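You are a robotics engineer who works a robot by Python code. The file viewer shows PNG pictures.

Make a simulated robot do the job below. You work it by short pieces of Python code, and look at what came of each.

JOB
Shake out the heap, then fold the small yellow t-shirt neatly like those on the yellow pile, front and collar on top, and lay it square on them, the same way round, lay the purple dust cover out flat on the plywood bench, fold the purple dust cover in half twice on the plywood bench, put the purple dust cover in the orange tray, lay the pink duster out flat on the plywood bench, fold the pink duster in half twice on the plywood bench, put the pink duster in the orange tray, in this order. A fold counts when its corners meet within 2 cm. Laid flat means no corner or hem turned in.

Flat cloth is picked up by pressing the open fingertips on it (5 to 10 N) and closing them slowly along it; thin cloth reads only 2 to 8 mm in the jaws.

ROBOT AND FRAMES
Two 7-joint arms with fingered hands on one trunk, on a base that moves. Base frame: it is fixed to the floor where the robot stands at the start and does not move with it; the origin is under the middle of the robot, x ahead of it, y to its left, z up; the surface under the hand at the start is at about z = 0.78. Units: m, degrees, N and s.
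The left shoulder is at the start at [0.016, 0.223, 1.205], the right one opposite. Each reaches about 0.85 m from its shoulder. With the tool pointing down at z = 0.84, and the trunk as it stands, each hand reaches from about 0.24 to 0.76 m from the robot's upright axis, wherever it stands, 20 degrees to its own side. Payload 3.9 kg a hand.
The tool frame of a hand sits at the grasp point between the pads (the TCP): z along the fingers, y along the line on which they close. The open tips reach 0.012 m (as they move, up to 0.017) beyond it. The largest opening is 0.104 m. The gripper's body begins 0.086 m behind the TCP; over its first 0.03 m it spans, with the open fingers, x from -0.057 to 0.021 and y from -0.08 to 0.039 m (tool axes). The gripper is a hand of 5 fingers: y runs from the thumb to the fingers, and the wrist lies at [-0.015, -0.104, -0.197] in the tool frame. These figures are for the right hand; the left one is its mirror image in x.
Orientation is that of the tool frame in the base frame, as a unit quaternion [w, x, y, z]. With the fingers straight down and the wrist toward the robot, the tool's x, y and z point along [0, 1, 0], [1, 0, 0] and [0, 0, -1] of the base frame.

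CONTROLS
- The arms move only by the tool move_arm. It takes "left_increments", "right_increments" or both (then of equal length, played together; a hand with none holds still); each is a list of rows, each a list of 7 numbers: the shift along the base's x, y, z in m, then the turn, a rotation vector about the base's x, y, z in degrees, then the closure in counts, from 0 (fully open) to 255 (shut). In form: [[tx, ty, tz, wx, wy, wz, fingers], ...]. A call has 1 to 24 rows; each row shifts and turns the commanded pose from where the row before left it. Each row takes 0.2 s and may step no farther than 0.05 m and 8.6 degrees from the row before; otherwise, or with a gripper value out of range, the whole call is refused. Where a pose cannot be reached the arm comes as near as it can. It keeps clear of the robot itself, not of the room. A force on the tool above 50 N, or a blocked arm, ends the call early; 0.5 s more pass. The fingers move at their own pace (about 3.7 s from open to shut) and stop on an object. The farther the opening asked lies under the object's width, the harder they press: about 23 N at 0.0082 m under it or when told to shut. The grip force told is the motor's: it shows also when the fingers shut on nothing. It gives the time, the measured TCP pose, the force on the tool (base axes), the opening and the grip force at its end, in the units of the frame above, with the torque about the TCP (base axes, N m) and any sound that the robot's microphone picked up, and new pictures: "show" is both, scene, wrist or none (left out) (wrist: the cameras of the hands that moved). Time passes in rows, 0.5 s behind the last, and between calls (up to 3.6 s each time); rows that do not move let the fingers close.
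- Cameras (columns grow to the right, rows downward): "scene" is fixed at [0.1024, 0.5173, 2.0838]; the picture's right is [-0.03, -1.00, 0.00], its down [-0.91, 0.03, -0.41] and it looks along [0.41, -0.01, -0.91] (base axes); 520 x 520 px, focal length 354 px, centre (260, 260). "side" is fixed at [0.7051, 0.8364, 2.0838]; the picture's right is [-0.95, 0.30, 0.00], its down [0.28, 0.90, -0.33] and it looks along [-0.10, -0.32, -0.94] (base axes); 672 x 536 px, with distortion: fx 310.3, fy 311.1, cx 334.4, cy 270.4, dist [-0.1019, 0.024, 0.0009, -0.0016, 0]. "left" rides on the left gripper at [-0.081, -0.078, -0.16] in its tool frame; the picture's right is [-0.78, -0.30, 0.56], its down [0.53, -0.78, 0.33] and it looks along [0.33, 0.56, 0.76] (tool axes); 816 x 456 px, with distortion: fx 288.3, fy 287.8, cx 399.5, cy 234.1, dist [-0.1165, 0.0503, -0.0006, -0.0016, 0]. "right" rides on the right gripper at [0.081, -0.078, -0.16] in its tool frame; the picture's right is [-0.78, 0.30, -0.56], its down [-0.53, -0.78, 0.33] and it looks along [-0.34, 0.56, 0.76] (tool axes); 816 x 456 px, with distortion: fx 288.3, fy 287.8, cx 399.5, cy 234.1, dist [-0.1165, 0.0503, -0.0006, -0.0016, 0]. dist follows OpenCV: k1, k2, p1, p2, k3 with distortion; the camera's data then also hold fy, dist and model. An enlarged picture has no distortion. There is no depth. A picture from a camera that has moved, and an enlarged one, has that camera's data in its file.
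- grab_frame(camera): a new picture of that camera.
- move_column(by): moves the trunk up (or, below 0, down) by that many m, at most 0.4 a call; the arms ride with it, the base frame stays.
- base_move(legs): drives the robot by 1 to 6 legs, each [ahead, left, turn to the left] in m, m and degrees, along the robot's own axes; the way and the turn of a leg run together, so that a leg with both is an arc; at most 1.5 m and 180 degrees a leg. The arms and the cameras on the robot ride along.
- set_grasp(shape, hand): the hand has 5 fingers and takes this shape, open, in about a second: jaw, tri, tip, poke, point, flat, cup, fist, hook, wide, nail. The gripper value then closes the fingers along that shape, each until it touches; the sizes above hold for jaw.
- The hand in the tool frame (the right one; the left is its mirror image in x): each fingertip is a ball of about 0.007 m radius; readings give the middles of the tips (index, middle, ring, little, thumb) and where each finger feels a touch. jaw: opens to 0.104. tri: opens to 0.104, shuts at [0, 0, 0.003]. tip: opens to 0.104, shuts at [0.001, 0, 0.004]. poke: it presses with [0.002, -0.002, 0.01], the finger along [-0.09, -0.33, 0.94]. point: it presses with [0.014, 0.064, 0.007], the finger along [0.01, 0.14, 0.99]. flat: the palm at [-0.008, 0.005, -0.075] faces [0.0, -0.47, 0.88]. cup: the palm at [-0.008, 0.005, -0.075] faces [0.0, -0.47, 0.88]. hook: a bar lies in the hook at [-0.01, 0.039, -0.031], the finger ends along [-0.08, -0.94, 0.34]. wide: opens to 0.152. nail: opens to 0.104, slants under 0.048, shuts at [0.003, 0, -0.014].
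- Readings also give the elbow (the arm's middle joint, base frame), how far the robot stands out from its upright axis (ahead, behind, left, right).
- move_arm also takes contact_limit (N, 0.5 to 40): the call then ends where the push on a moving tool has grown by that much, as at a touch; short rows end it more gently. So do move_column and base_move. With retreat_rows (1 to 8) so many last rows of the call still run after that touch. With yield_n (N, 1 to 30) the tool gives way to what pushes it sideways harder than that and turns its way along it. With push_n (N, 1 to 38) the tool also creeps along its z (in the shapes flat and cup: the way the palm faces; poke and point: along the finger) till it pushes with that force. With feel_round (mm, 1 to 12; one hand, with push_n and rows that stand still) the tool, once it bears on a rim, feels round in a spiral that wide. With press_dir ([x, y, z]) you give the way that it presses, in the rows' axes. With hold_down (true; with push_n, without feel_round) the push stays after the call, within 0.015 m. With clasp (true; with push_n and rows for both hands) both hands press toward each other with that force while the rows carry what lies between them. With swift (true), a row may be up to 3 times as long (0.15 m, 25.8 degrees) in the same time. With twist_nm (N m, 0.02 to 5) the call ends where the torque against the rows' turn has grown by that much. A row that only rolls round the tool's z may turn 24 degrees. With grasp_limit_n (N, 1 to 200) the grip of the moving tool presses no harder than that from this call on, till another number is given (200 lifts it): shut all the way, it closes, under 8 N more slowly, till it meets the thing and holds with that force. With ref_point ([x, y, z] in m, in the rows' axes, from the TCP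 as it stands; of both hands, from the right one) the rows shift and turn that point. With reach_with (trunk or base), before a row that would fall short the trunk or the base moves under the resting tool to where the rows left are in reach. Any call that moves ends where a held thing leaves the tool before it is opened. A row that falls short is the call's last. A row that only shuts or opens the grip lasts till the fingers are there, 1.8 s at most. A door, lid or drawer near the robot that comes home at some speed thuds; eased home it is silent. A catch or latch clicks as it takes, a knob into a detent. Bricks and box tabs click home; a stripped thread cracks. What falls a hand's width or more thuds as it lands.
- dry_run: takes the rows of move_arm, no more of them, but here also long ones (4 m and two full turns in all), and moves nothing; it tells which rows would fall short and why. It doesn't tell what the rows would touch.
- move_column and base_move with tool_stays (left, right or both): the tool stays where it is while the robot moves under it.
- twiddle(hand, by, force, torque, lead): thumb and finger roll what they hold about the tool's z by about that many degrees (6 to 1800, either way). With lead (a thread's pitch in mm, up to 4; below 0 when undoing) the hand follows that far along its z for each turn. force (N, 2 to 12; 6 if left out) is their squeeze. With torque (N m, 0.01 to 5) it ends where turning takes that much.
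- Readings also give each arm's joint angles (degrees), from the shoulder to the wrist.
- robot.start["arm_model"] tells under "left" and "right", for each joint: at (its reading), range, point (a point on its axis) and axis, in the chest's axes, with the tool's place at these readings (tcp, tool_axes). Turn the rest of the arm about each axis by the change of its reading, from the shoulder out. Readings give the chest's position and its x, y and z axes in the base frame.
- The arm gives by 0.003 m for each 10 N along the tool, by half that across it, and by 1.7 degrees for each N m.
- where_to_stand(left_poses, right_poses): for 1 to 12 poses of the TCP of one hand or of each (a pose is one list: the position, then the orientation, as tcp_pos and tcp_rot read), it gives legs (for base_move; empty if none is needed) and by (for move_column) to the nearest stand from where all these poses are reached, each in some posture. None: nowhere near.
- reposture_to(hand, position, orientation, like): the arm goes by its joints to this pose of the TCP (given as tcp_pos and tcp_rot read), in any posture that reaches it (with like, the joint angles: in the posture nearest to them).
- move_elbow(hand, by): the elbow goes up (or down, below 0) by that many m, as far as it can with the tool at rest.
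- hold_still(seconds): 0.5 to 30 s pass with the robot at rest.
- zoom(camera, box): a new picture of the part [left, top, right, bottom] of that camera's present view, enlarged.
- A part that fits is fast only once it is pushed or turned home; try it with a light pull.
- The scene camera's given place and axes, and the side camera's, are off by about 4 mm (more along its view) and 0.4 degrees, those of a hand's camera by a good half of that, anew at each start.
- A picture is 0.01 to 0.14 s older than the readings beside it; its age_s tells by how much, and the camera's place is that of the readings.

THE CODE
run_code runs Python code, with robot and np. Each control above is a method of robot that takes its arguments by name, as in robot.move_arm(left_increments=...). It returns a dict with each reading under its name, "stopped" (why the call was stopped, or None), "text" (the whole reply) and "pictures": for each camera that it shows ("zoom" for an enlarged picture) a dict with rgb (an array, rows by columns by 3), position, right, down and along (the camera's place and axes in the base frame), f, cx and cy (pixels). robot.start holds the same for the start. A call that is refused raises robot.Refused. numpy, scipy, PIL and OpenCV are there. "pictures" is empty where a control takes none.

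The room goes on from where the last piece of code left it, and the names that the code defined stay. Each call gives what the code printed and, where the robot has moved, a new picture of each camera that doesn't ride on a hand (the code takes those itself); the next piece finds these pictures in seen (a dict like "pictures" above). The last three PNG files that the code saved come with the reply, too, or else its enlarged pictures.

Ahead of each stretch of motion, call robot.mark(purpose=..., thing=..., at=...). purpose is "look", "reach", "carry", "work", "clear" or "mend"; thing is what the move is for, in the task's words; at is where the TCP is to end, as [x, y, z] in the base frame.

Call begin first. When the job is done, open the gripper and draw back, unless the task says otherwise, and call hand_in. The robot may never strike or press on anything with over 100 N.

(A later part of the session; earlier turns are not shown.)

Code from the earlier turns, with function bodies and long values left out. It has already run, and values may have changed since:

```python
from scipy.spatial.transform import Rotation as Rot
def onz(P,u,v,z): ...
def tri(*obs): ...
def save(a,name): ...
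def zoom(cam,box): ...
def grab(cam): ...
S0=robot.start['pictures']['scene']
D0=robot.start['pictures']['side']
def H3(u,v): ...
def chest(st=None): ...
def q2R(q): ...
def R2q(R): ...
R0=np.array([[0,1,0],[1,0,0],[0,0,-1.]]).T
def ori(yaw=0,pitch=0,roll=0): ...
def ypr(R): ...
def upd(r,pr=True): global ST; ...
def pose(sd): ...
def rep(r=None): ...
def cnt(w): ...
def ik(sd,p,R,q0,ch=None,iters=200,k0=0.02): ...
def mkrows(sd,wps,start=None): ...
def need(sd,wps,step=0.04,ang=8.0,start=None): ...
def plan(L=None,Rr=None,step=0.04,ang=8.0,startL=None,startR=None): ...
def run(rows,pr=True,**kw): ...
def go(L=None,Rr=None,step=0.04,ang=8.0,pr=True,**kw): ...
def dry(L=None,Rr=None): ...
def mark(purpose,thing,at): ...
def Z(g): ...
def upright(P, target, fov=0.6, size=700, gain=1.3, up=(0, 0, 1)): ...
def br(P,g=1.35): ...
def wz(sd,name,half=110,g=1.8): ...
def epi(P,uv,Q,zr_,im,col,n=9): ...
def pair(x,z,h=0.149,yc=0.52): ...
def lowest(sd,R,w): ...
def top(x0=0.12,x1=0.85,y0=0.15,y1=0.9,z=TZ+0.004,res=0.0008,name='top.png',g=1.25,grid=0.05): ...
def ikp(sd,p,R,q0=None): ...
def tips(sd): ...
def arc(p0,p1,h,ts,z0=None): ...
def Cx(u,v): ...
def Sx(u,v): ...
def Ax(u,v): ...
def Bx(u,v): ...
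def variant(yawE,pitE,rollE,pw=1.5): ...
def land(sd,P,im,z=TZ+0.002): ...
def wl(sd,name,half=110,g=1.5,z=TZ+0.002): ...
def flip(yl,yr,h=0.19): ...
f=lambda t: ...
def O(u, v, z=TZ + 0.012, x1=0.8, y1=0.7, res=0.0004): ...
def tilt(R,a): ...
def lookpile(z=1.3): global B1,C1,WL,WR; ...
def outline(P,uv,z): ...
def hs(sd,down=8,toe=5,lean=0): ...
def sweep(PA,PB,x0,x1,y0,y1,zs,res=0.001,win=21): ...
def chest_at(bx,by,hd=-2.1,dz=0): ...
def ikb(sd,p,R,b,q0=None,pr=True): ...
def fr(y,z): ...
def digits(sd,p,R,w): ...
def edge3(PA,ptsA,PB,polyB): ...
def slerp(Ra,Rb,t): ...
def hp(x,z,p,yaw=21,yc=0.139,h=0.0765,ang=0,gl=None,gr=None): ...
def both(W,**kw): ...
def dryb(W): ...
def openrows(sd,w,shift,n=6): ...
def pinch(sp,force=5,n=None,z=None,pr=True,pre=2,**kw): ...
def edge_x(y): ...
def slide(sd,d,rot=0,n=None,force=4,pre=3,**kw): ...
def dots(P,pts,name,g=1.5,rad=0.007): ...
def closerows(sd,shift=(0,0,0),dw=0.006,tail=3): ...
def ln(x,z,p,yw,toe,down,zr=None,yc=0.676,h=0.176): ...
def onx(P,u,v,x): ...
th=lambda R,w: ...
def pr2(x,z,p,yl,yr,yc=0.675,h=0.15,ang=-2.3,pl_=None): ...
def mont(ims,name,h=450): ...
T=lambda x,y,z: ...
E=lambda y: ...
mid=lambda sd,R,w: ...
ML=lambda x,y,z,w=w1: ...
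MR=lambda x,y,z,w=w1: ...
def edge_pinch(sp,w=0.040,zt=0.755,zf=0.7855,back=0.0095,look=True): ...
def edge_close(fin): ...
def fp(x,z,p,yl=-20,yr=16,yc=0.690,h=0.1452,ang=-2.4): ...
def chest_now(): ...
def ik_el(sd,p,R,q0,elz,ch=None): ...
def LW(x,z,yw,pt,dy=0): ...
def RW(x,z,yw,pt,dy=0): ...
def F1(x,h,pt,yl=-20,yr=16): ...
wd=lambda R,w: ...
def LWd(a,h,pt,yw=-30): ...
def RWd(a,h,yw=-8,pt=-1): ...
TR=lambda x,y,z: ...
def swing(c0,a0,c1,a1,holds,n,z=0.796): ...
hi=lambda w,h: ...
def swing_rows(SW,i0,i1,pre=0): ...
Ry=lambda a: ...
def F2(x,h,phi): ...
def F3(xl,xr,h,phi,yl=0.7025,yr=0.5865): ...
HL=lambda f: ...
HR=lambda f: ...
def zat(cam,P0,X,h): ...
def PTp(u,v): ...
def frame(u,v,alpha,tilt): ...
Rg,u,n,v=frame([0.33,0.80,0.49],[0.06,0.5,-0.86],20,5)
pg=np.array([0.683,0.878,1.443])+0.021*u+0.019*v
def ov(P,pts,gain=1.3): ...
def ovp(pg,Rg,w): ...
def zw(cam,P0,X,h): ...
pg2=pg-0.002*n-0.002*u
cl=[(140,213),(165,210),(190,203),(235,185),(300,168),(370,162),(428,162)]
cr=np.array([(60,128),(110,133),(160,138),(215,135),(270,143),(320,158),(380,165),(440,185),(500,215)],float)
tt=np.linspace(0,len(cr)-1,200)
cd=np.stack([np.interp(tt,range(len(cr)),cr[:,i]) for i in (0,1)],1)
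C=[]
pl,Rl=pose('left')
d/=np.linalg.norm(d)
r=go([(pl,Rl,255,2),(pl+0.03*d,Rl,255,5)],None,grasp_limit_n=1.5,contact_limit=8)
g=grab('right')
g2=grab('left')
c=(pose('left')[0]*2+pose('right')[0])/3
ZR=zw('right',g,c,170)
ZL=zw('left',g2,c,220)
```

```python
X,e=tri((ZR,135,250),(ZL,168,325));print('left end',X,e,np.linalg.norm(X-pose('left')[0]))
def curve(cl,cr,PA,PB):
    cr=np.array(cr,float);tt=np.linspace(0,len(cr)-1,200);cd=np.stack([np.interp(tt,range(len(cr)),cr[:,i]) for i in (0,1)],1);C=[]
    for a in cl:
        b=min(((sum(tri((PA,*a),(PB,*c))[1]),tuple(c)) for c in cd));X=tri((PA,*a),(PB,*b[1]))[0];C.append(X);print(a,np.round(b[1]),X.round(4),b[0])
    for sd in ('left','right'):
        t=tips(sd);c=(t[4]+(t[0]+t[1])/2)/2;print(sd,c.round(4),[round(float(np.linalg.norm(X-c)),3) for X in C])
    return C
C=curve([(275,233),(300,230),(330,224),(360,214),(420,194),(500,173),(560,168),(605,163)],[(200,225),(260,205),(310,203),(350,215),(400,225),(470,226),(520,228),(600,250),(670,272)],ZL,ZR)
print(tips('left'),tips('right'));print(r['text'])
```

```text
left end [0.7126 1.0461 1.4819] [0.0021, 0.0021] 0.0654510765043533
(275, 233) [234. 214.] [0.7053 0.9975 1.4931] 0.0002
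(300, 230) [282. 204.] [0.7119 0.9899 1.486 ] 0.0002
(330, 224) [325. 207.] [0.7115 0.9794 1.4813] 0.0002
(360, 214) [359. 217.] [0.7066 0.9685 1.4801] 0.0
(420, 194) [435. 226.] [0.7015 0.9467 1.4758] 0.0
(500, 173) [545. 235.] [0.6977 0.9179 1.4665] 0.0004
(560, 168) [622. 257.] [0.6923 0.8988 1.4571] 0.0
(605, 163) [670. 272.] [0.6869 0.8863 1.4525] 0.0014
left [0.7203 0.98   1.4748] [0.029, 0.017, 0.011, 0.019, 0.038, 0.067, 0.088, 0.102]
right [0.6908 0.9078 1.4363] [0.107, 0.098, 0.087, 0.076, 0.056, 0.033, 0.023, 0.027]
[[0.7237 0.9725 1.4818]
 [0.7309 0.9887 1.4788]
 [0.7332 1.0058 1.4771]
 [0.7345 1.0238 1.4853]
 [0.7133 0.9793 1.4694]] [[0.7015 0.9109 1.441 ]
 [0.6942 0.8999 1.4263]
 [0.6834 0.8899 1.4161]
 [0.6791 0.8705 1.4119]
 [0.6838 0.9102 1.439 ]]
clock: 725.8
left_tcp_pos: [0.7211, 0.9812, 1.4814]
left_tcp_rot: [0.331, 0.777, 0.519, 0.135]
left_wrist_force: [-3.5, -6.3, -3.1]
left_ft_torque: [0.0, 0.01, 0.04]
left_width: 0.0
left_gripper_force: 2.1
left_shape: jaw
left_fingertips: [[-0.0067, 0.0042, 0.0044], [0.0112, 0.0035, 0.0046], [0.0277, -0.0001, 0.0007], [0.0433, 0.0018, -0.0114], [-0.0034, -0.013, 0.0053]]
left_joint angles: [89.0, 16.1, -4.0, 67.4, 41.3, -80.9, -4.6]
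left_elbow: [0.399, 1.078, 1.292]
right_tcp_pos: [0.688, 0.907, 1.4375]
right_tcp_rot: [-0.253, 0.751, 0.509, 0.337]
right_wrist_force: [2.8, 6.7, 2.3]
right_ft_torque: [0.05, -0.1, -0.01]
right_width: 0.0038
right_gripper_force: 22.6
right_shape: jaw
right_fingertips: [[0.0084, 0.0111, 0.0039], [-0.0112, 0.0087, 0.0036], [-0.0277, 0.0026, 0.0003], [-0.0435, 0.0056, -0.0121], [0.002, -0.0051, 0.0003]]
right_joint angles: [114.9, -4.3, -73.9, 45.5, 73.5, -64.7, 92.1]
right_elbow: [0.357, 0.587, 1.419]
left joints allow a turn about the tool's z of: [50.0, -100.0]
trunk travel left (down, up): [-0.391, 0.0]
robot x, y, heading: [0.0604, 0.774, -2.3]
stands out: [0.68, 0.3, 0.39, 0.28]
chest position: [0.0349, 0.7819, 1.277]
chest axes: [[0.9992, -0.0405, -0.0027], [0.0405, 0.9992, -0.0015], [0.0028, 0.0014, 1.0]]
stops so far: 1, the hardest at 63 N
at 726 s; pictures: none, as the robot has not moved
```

```python
pl,Rl=pose('left')
d=np.array([0.22,0.856,0.466])+0.45*np.array([0.06,0.47,-0.88]);d/=np.linalg.norm(d);print(d)
r=go([(pl+0.02*d,Rl,255,5)],None,grasp_limit_n=1.0,contact_limit=6)
g=grab('right');g2=grab('left')
c=(pose('left')[0]*2+pose('right')[0])/3
ZR=zw('right',g,pose('left')[0],120);ZL=zw('left',g2,c,220)
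save(ov(ZR,[]),'b.png');save(ov(ZL,[]),'c.png')
```

```text
[0.225  0.9723 0.0638]
  | left joints allow a turn about the tool's z of: [40.0, -100.0]
  | stops so far: 1, the hardest at 63 N
  L [0.7256 1.0003 1.4833] ypr [-19.  41. -10.] F [-2.9, -6.1, -2.3] w 0.0 g 0.8 q [90, 18, -3, 64, 43, -80, -7] el [0.3969, 1.086, 1.298]
  R [0.6878 0.9072 1.4372] ypr [-21.  -2.  50.] F [2.2, 6.3, 1.8] w 0.0038 g 23.1 q [115, -4, -74, 46, 74, -65, 92] el [0.357, 0.587, 1.419]
  t 728.5 base [0.0604, 0.774, -2.3] chest [0.0349, 0.782, 1.277]
at 729 s; pictures: scene, side, b.png, c.png
```

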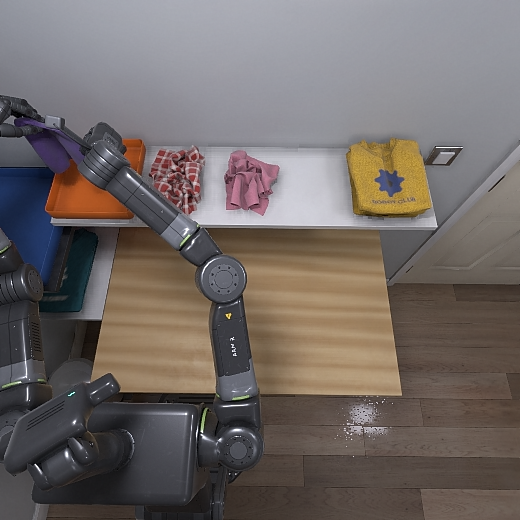

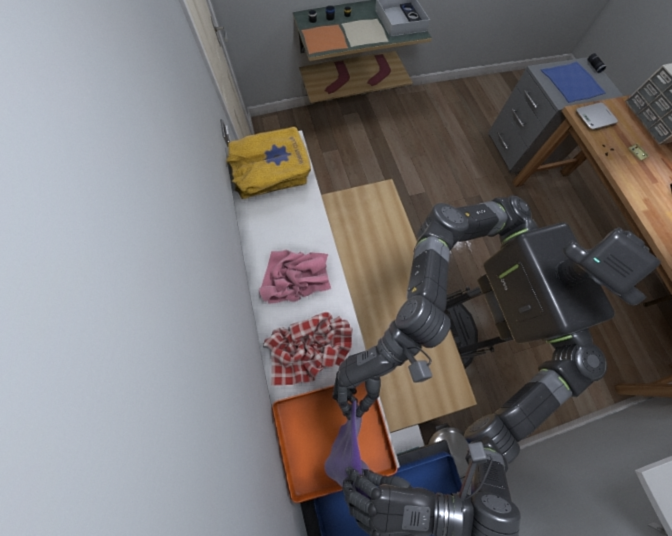

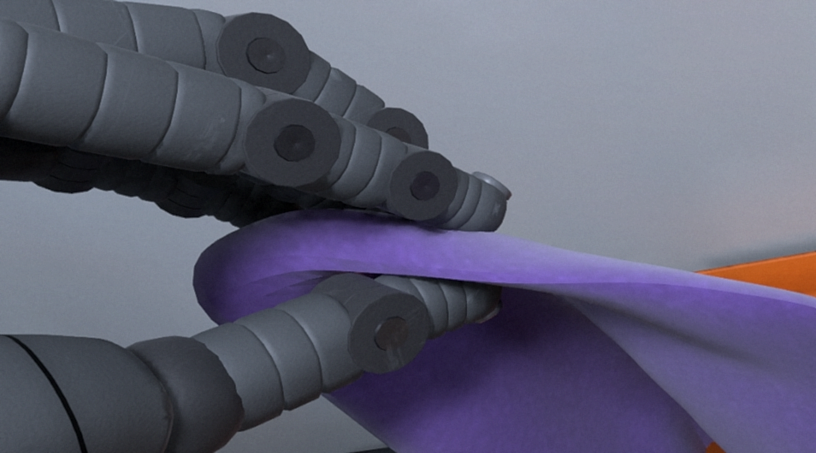

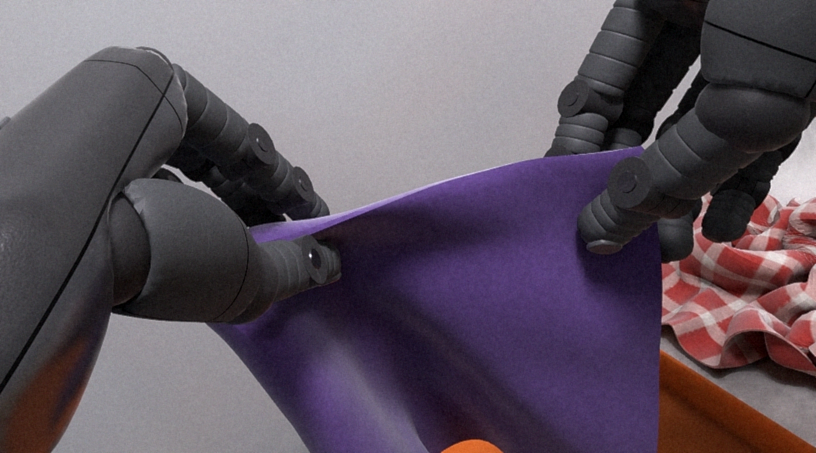

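```python
pl,Rl=pose('left')
r=go([(pl+0.019*d,Rl,255,5)],None,contact_limit=6)
g=grab('right');g2=grab('left')
c=(pose('left')[0]*2+pose('right')[0])/3
ZR=zw('right',g,pose('left')[0],120);ZL=zw('left',g2,c,220)
PT=zat('side',D0,c,45)
save(ov(PT,[]),'a.png');save(ov(ZR,[]),'b.png');save(ov(ZL,[]),'c.png')
```

```text
| left joints allow a turn about the tool's z of: [40.0, -100.0]
  | stops so far: 1, the hardest at 63 N
  L [0.7299 1.0192 1.4845] ypr [-19.  41. -10.] F [-2.7, -6.1, -2.0] w 0.0 g 1.0 q [91, 19, -2, 61, 44, -80, -10] el [0.394, 1.093, 1.304]
  R [0.6879 0.9071 1.4369] ypr [-21.  -2.  50.] F [2.3, 6.2, 1.2] w 0.0038 g 22.8 q [115, -4, -74, 46, 74, -65, 92] el [0.357, 0.587, 1.419]
  t 731.7 base [0.0604, 0.774, -2.3] chest [0.0349, 0.782, 1.277]
at 732 s; pictures: scene, side, a.png, b.png, c.png
```

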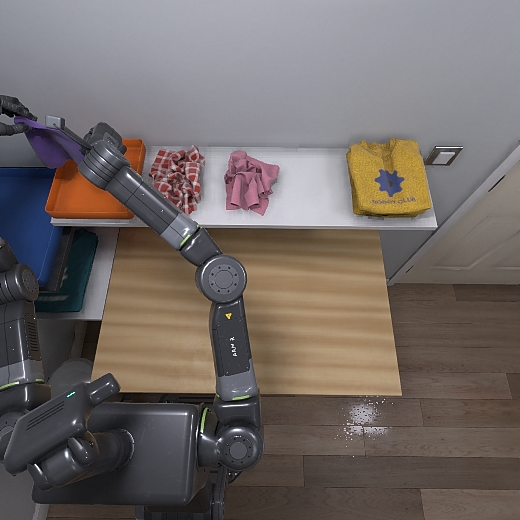

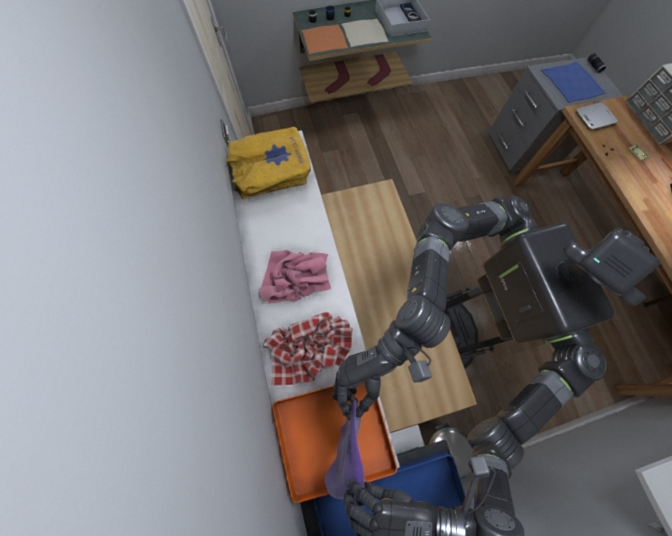

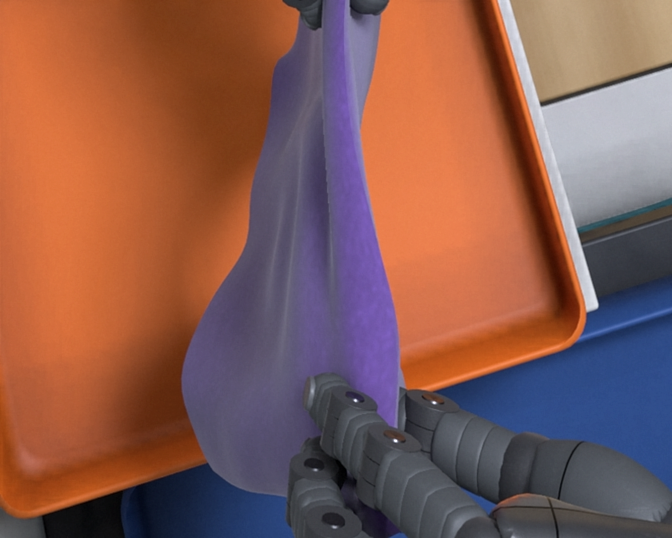

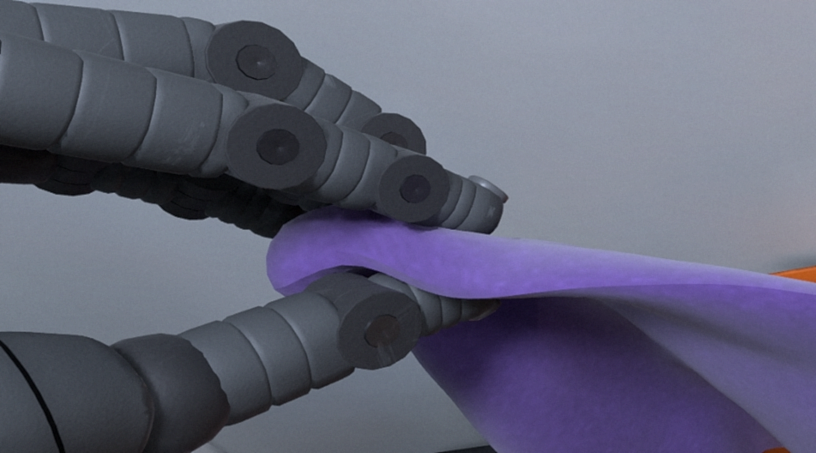

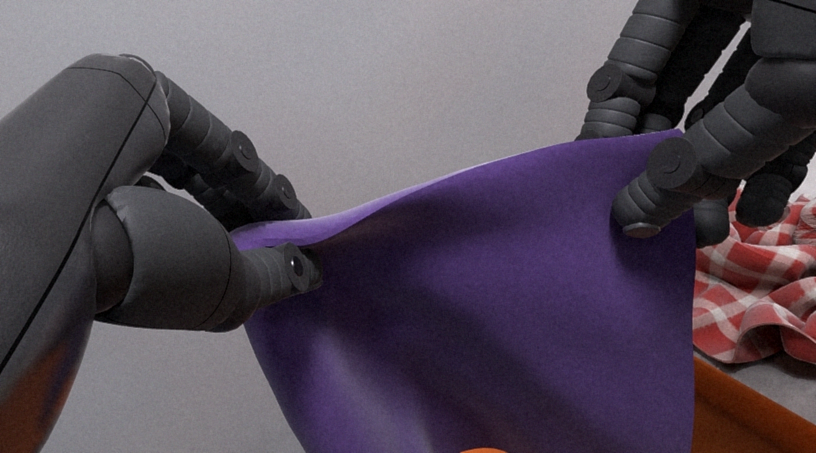

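```python
pl,Rl=pose('left');pr_,Rr_=pose('right')
ln=(pl-pr_)/np.linalg.norm(pl-pr_);yt=np.array([0.04,1,0]);yt/=np.linalg.norm(yt)
ax=np.cross(ln,yt);Q=Rot.from_rotvec(ax/np.linalg.norm(ax)*np.arccos(ln@yt)).as_matrix()
R1=Q@Rr_;L1=Q@Rl
def ypr(R):
    e=Rot.from_matrix(R@R0.T).as_euler('ZYX',degrees=True);return np.round([e[0],-e[1],e[2]])
print(ypr(R1),ypr(L1),ypr(Rr_),ypr(HR(18)),ypr(HR(40)),ypr(HR(58)))
print(R1[:,1].round(2),R1[:,2].round(2),HR(58)[:,1].round(2),HR(58)[:,2].round(2))
print(L1[:,1].round(2),L1[:,2].round(2),HL(18)[:,1].round(2),HL(18)[:,2].round(2))
for ph in (0,18,30,45):
    print(ph);digits('right',[0,0,0],HR(ph),0.004)
```

```text
[-3.  2. 28.] [ 18.  40. -39.] [-21.  -2.  50.] [18. 41. 10.] [14. 20. 17.] [13.  3. 22.]
[ 1.   -0.06  0.03] [ 0.05  0.47 -0.88] [0.97 0.23 0.05] [-0.05  0.37 -0.93]
[0.73 0.23 0.65] [ 0.67 -0.45 -0.59] [ 0.72 -0.23  0.66] [ 0.56 -0.37 -0.74]
0
   idx [0.005 0.009 0.006]   mid [ 0.012 -0.006  0.006]   ring [ 0.017 -0.023  0.008]   lit [ 0.012 -0.042  0.015]   th [-0.002 -0.001 -0.009]   ringPIP [-0.001 -0.035  0.05 ]   litPIP [-0.003 -0.053  0.052]   thIP [-0.034 -0.016 -0.018]   thB [-0.067 -0.033 -0.025]   wrist [-0.193 -0.111  0.016]   cam [-0.195 -0.005  0.019]
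18
   idx [0.006 0.009 0.004]   mid [ 0.013 -0.006  0.001]   ring [ 0.018 -0.023  0.002]   lit [ 0.017 -0.042  0.01 ]   th [-0.005 -0.001 -0.008]   ringPIP [ 0.014 -0.035  0.047]   litPIP [ 0.013 -0.053  0.051]   thIP [-0.038 -0.016 -0.007]   thB [-0.072 -0.033 -0.003]   wrist [-0.179 -0.111  0.075]   cam [-0.179 -0.005  0.078]
30
   idx [0.007 0.009 0.002]   mid [ 0.013 -0.006 -0.001]   ring [ 0.018 -0.023 -0.002]   lit [ 0.018 -0.042  0.007]   th [-0.006 -0.001 -0.007]   ringPIP [ 0.024 -0.035  0.043]   litPIP [ 0.023 -0.053  0.047]   thIP [-0.038 -0.016  0.001]   thB [-0.071 -0.033  0.012]   wrist [-0.159 -0.111  0.111]   cam [-0.159 -0.005  0.113]
45
   idx [0.007 0.009 0.001]   mid [ 0.012 -0.006 -0.005]   ring [ 0.017 -0.023 -0.006]   lit [ 0.019 -0.042  0.002]   th [-0.008 -0.001 -0.005]   ringPIP [ 0.034 -0.035  0.036]   litPIP [ 0.035 -0.053  0.039]   thIP [-0.037 -0.016  0.011]   thB [-0.065 -0.033  0.03 ]   wrist [-0.125 -0.111  0.148]   cam [-0.124 -0.005  0.151]
at 732 s; pictures: none, as the robot has not moved
```

```python
def P2(x,z,ph,h=0.059,yc=0.9625,gr=255,n=None):
    a=np.radians(-2.3);e=np.array([-np.sin(a),np.cos(a),0]);c=np.array([x,yc-(x-0.75)*0.04,z])
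    L=(c+e*h,HL(ph),gr);R=(c-e*h,HR(ph),gr)
    return (L+(n,),R+(n,)) if n else (L,R)
W1=[P2(0.735,1.445,22),P2(0.80,1.425,3)]
W2=[P2(0.797,1.385,3),P2(0.775,1.355,8),P2(0.735,1.305,25),P2(0.70,1.268,45)]
dryb(W1+W2)
for w in W1+W2:
    ikb('right',w[1][0],w[1][1],(0.0604,0.774,-2.3,0.075));ikb('left',w[0][0],w[0][1],(0.0604,0.774,-2.3,0.075))
```

```text
every row is in reach
r [0.733 0.904 1.445] [104, -1, -76, 55, 51, -44, 51] err 0.0 0.0 el [0.38 0.57 1.43] wr [0.56 0.79 1.53]
l [0.737 1.022 1.445] [75, 26, -8, 73, 52, -74, -5] err 0.0 0.0 el [0.38 1.13 1.29] wr [0.56 1.13 1.53]
r [0.798 0.902 1.425] [96, -4, -80, 45, 19, -23, 67] err 0.0 0.0 el [0.39 0.59 1.39] wr [0.61 0.79 1.45]
l [0.802 1.019 1.425] [68, 19, -1, 66, 56, -51, -29] err 0.0 0.0 el [0.38 1.1  1.25] wr [0.61 1.13 1.45]
r [0.795 0.902 1.385] [92, -3, -79, 49, 9, -24, 74] err 0.0 0.0 el [0.39 0.58 1.37] wr [0.6  0.79 1.41]
l [0.799 1.02  1.385] [62, 20, 0, 69, 58, -49, -31] err 0.0 0.0 el [0.37 1.1  1.23] wr [0.61 1.13 1.41]
r [0.773 0.903 1.355] [90, 0, -81, 58, 14, -30, 74] err 0.0 0.0 el [0.39 0.56 1.36] wr [0.58 0.79 1.4 ]
l [0.777 1.02  1.355] [57, 21, -1, 75, 55, -53, -24] err 0.0 0.0 el [0.36 1.11 1.2 ] wr [0.59 1.13 1.4 ]
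r [0.733 0.904 1.305] [91, 3, -82, 64, 36, -40, 65] err 0.0 0.0 el [0.39 0.55 1.36] wr [0.56 0.79 1.4 ]
l [0.737 1.022 1.305] [55, 25, -4, 81, 52, -67, -8] err 0.0 0.0 el [0.34 1.13 1.2 ] wr [0.57 1.13 1.4 ]
r [0.698 0.906 1.268] [91, 1, -79, 61, 59, -51, 54] err 0.0 0.0 el [0.39 0.56 1.36] wr [0.57 0.79 1.42]
l [0.702 1.023 1.268] [59, 29, -9, 78, 54, -82, 3] err 0.0 0.0 el [0.35 1.15 1.22] wr [0.58 1.13 1.42]
at 732 s; pictures: scene, side
```

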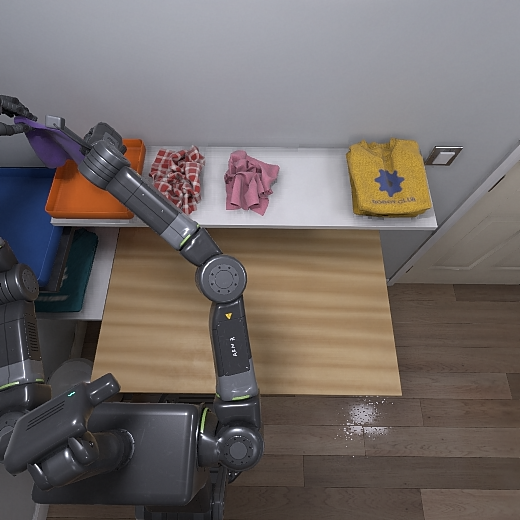

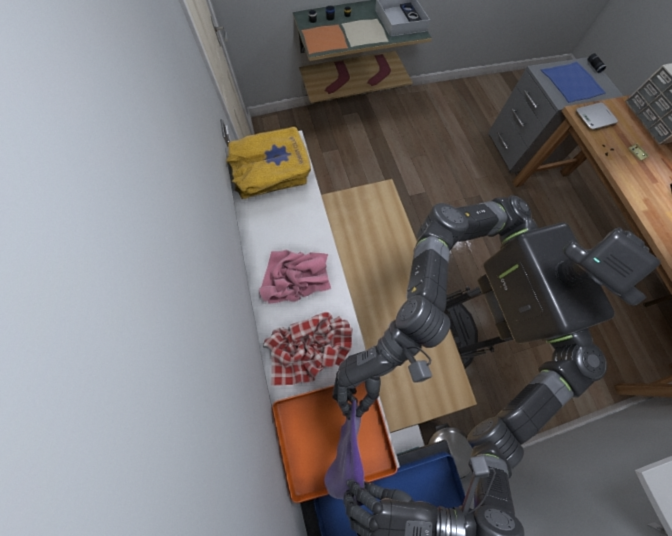

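```python
mark('carry','purple dust cover',[0.80,0.9625,1.425])
r=go([(pl-0.004*ln,Rl,255,2)],None,grasp_limit_n=200)
r=both(W1,step=0.02,ang=5.5)
g=grab('right');g2=grab('left')
c=np.array([0.81,0.96,1.35])
PS=zat('scene',S0,c,55);PT=zat('side',D0,c,55)
mont([PS['rgb']*1.3,PT['rgb']*1.2],'a.png',h=640)
save(ov(g,[]),'b.png');save(ov(g2,[]),'c.png')
```

```text
| left joints allow a turn about the tool's z of: [40.0, -100.0]
  | stops so far: 1, the hardest at 63 N
  L [0.7294 1.0173 1.4838] ypr [-19.  41. -10.] F [-2.4, -4.2, -1.5] w 0.0 g 23.4 q [91, 19, -2, 62, 44, -80, -10] el [0.395, 1.093, 1.303]
  R [0.6881 0.9061 1.4368] ypr [-21.  -2.  50.] F [1.8, 4.7, 0.6] w 0.0038 g 22.9 q [115, -4, -74, 46, 74, -65, 92] el [0.357, 0.587, 1.419]
  t 733.1 base [0.0604, 0.774, -2.3] chest [0.0349, 0.7819, 1.277]
  | left joints allow a turn about the tool's z of: [30.0, -120.0]
  | right joints allow a turn about the tool's z of: [40.0, 0.0]
  | stops so far: 1, the hardest at 63 N
  L [0.8028 1.0195 1.4261] ypr [-23.  55.  -3.] F [-0.8, -0.2, 0.2] w 0.0 g 23.0 q [80, 16, 2, 59, 49, -57, -28] el [0.397, 1.08, 1.24]
  R [0.7985 0.8985 1.4236] ypr [23. 55.  3.] F [0.4, 0.7, -0.8] w 0.0029 g 22.8 q [108, -7, -90, 36, 44, -20, 58] el [0.371, 0.603, 1.378]
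  t 737.5 base [0.0604, 0.774, -2.3] chest [0.0353, 0.7818, 1.2768]
at 738 s; pictures: scene, side, a.png, b.png, c.png
```

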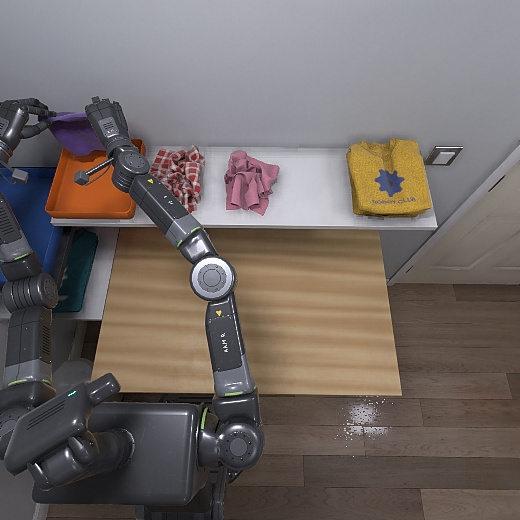

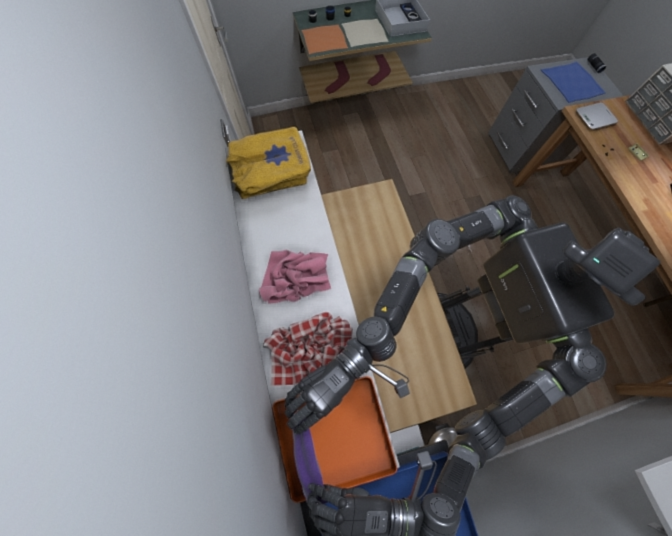

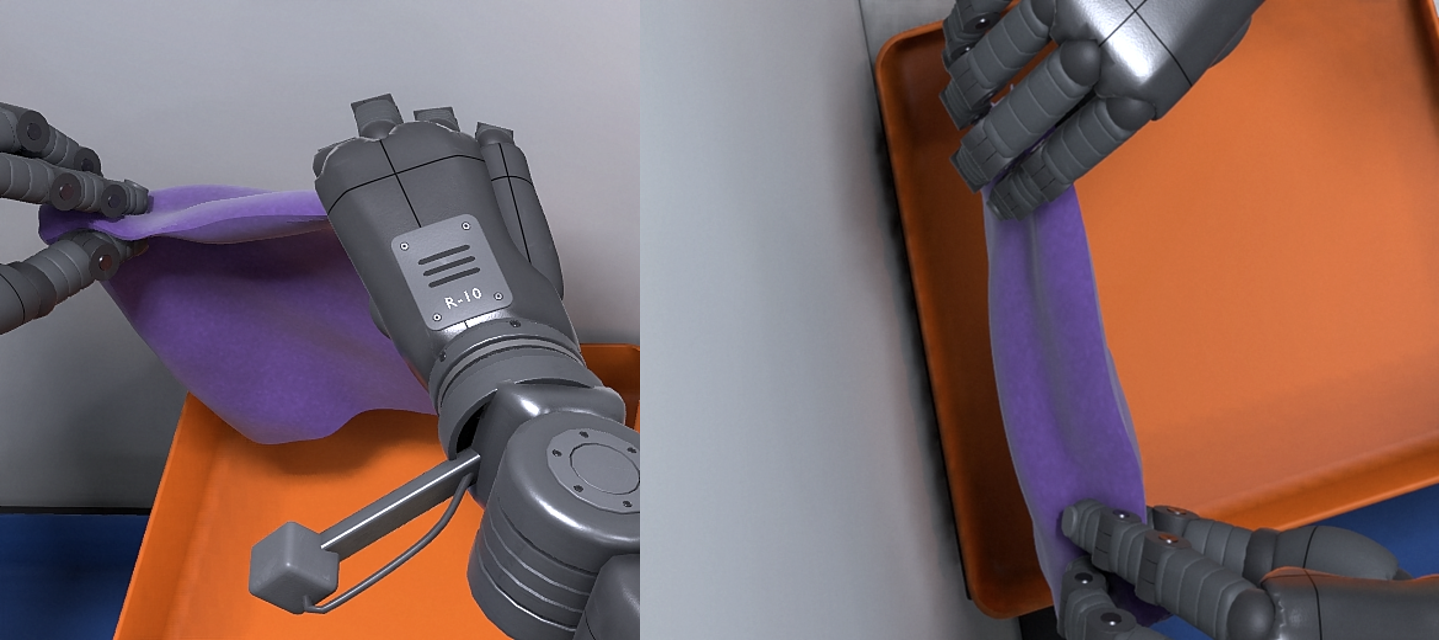

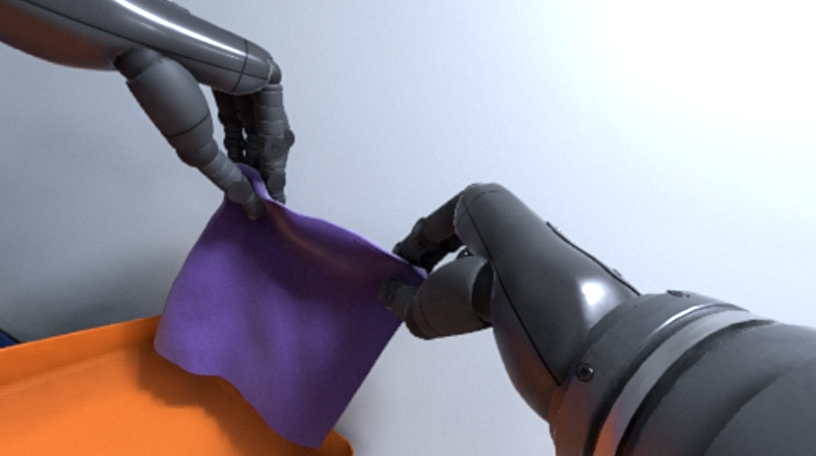

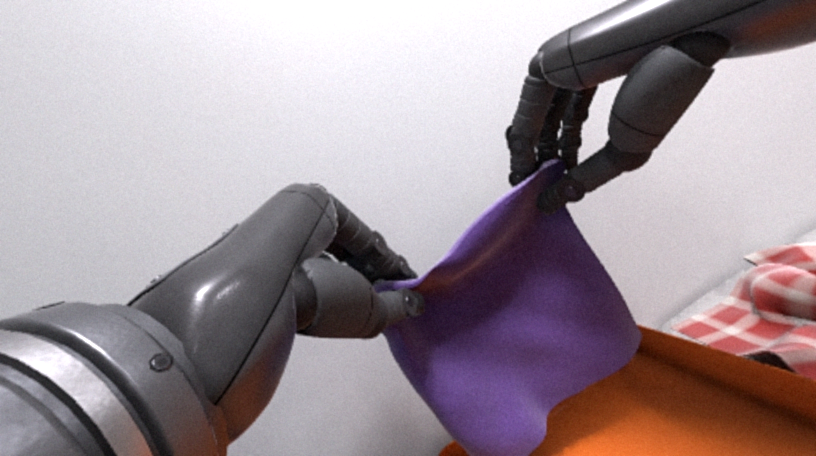

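```python
k3=520/640
print('mid',tri((g,222,378),(g2,548,412),(PS,355*k3,415*k3)))
print('right low',tri((g,318,447),(g2,640,345)))
print('left low',tri((g,156,346),(PS,265*k3,443*k3)))
ZR=zoom('right',[120,280,380,456]);ZL=zoom('left',[420,290,700,456])
save(ov(ZR,[],1.5),'b.png');save(ov(ZL,[],1.5),'c.png')
```

```text
mid (array([0.82  , 0.9777, 1.2791]), [0.0024, 0.0008, 0.0017])
right low (array([0.8238, 0.8819, 1.2761]), [0.0038, 0.0038])
left low (array([0.7787, 1.007 , 1.3042]), [0.0035, 0.0035])
at 739 s; pictures: b.png, c.png
```

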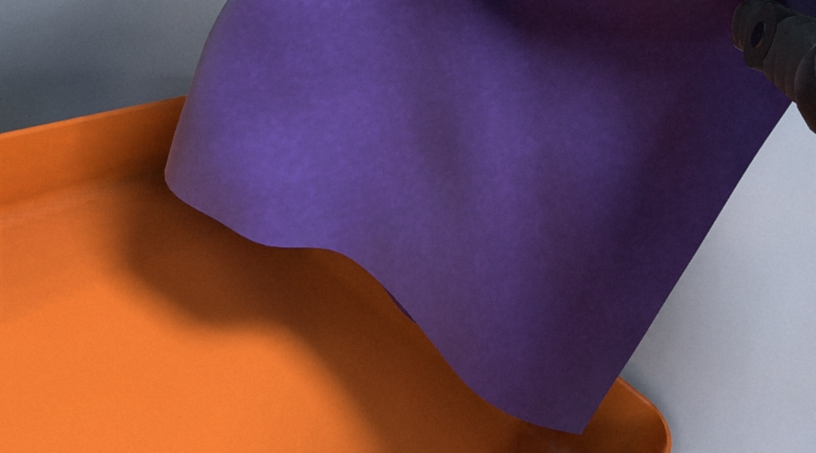

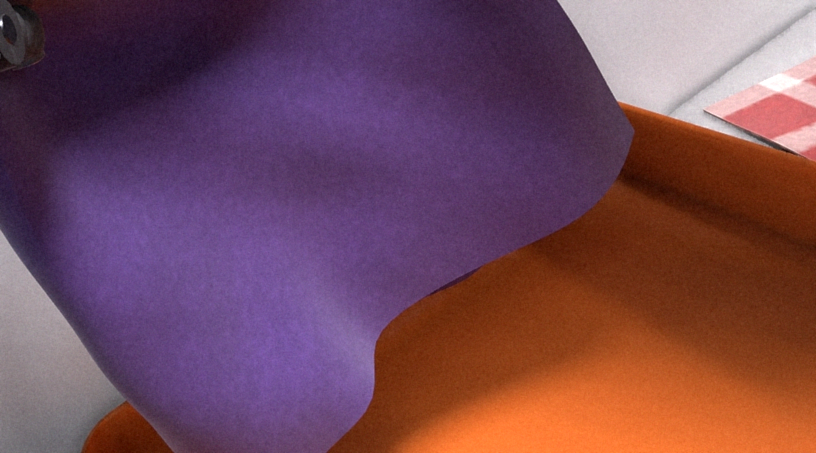

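```python
mark('carry','purple dust cover',[0.70,0.9645,1.268])
r=both([P2(0.803,1.380,3,h=0.0595),P2(0.785,1.366,6,h=0.0595),P2(0.752,1.335,17,h=0.0595)],step=0.012,ang=4)
g=grab('right');g2=grab('left')
c=np.array([0.79,0.96,1.27])
PS=zat('scene',S0,c,55);PT=zat('side',D0,c,55)
mont([PS['rgb']*1.3,PT['rgb']*1.2],'a.png',h=640)
save(ov(g,[]),'b.png');save(ov(g2,[]),'c.png')
```

```text
| left joints allow a turn about the tool's z of: [60.0, -140.0]
  | right joints allow a turn about the tool's z of: [60.0, -10.0]
  | stops so far: 1, the hardest at 63 N
  L [0.7539 1.0223 1.3345] ypr [-18.  42. -10.] F [-0.7, -0.1, 0.3] w 0.0 g 23.0 q [67, 20, 2, 76, 46, -70, -13] el [0.377, 1.099, 1.176]
  R [0.7484 0.9039 1.3361] ypr [18. 42. 10.] F [0.1, -0.1, -0.8] w 0.0029 g 23.0 q [104, 1, -88, 59, 43, -35, 66] el [0.38, 0.555, 1.358]
  t 742.2 base [0.0604, 0.774, -2.3] chest [0.0351, 0.7819, 1.2767]
at 742 s; pictures: scene, side, a.png, b.png, c.png
```

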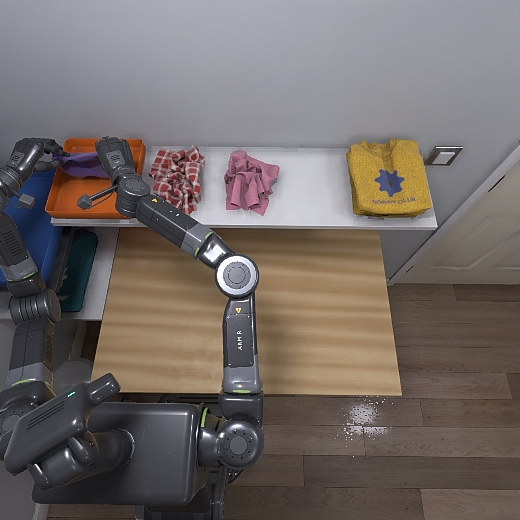

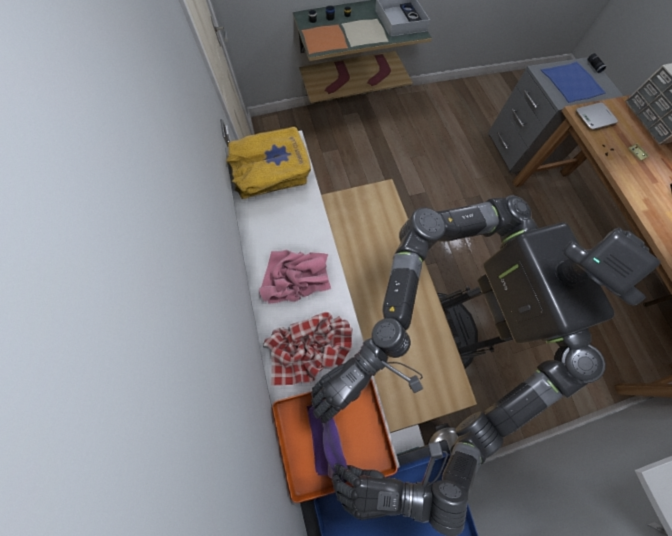

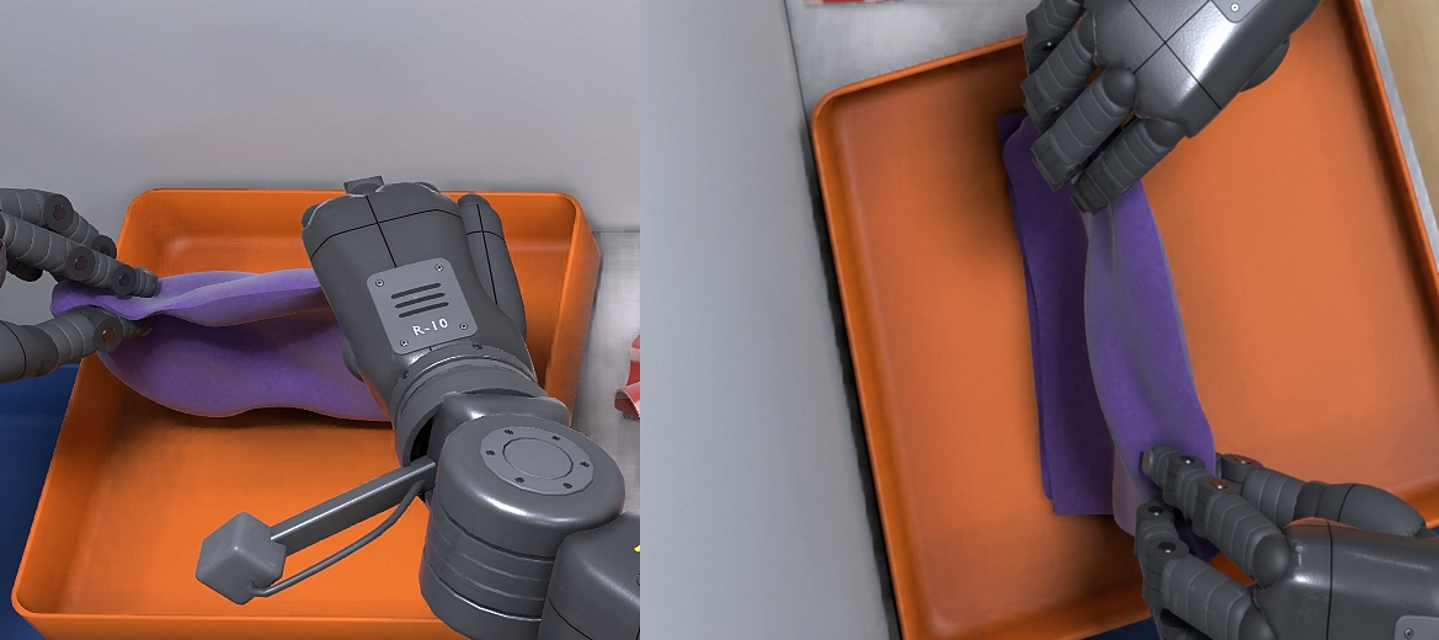

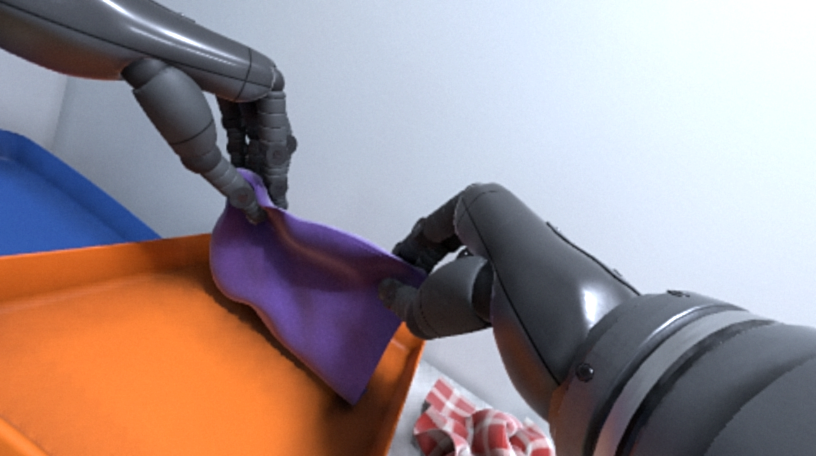

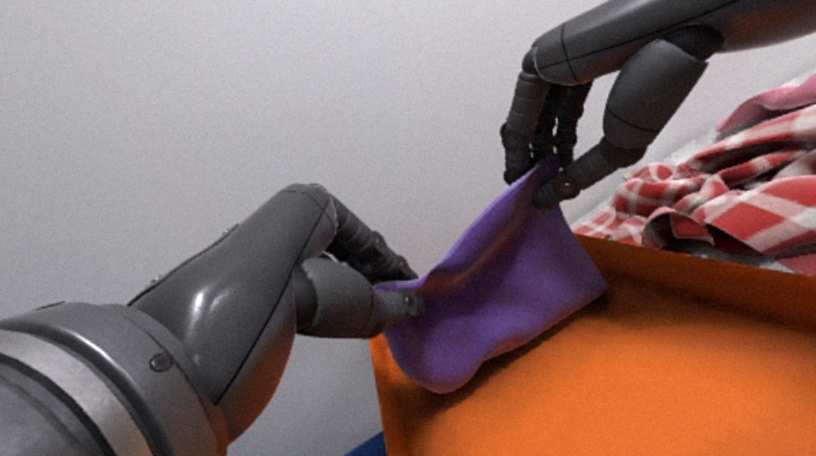

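```python
for p in ((1000,117),(1055,513)): print(onz(PT,*PTp(*p),1.237))
print('right low',tri((g,355,405),(g2,607,290)))
ZR=zoom('right',[200,260,460,420]);ZL=zoom('left',[400,250,660,410])
PT2=zat('side',D0,np.array([0.79,0.90,1.24]),20)
save(ov(PT2,[],2.0),'a.png');save(ov(ZR,[],1.8),'b.png');save(ov(ZL,[],1.8),'c.png')
```

```text
[0.7915 0.8806 1.237 ]
[0.8118 1.0417 1.237 ]
right low (array([0.7547, 0.8808, 1.2294]), [0.0016, 0.0016])
at 742 s; pictures: a.png, b.png, c.png
```

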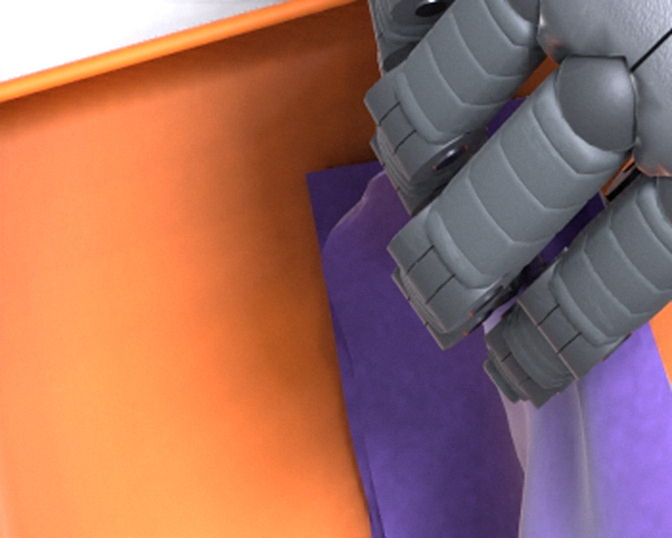

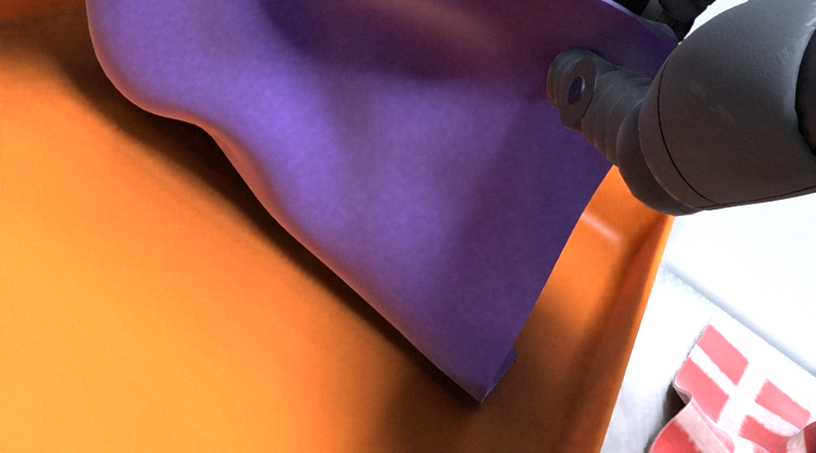

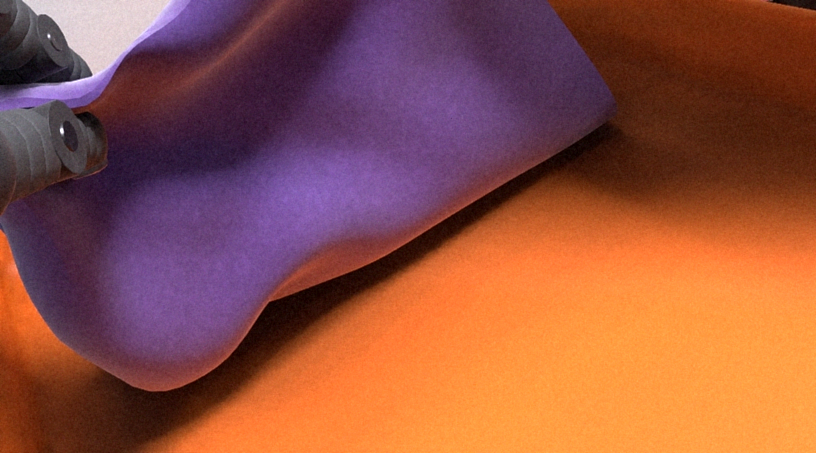

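```python
def P3(x,z,ph,h=0.0595,sk=0.004,gr=255,yc=0.9625):
    L,R=P2(x,z,ph,h=h,gr=gr,yc=yc);return ((L[0]-[sk,0,0],)+L[1:],(R[0]+[sk,0,0],)+R[1:])
W=[P3(0.785,1.392,6),P3(0.820,1.390,0),P3(0.821,1.372,0),P3(0.808,1.357,1),P3(0.782,1.332,8)]
dryb(W)
for w in W: ikb('right',w[1][0],w[1][1],(0.0604,0.774,-2.3,0.075))
```

```text
every row is in reach
r [0.787 0.902 1.392] [92, -2, -76, 51, 18, -27, 65] err 0.0 0.0 el [0.39 0.57 1.37] wr [0.6  0.79 1.43]
r [0.822 0.9   1.39 ] [90, -9, -72, 36, 4, -15, 70] err 0.0 0.0 el [0.39 0.61 1.36] wr [0.63 0.79 1.41]
r [0.823 0.9   1.372] [88, -9, -71, 36, -2, -15, 72] err 0.0 0.0 el [0.39 0.61 1.34] wr [0.63 0.79 1.39]
r [0.81  0.901 1.357] [86, -5, -72, 44, -2, -20, 74] err 0.0 0.0 el [0.39 0.59 1.33] wr [0.62 0.79 1.38]
r [0.784 0.902 1.332] [86, -1, -76, 54, 10, -28, 70] err 0.0 0.0 el [0.39 0.57 1.33] wr [0.59 0.79 1.37]
at 742 s; pictures: scene, side
```

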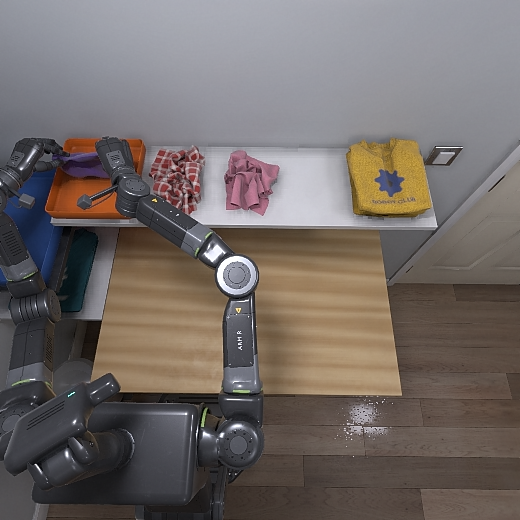

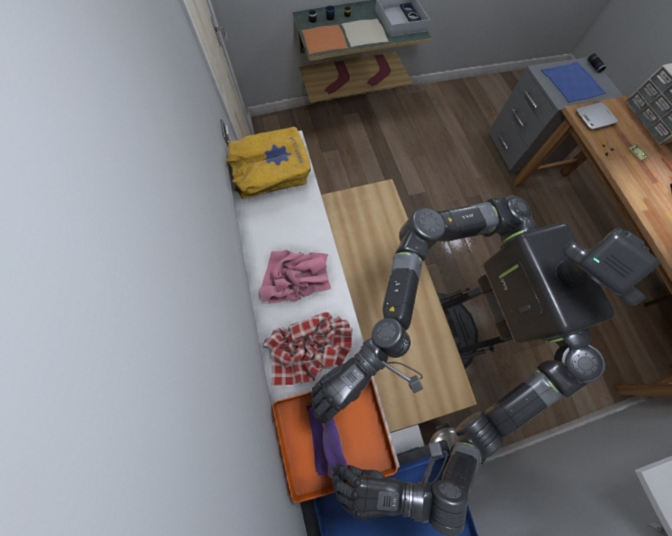

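```python
mark('mend','purple dust cover',[0.782,0.9625,1.332])
W=[P3(0.785,1.392,7),P3(0.819,1.390,2),P3(0.820,1.372,2),P3(0.807,1.357,3),P3(0.780,1.330,10)]
r=both(W,step=0.016,ang=4)
g=grab('right');g2=grab('left')
PS=zat('scene',S0,c,55);PT=zat('side',D0,c,55)
mont([PS['rgb']*1.3,PT['rgb']*1.5],'a.png',h=640)
save(ov(g,[]),'b.png');save(ov(g2,[]),'c.png')
```

```text
| left joints allow a turn about the tool's z of: [50.0, -140.0]
  | right joints allow a turn about the tool's z of: [60.0, -10.0]
  | stops so far: 1, the hardest at 63 N
  L [0.7779 1.0214 1.3298] ypr [-21.  49.  -7.] F [-0.6, 0.1, 0.6] w 0.0 g 22.7 q [66, 18, 2, 72, 49, -61, -22] el [0.376, 1.093, 1.168]
  R [0.7813 0.9019 1.3293] ypr [20. 49.  7.] F [0.4, 0.0, -0.3] w 0.0022 g 23.2 q [100, -1, -86, 51, 31, -28, 67] el [0.386, 0.57, 1.333]
  t 746.1 base [0.0604, 0.774, -2.3] chest [0.0353, 0.782, 1.2768]
at 746 s; pictures: scene, side, a.png, b.png, c.png
```

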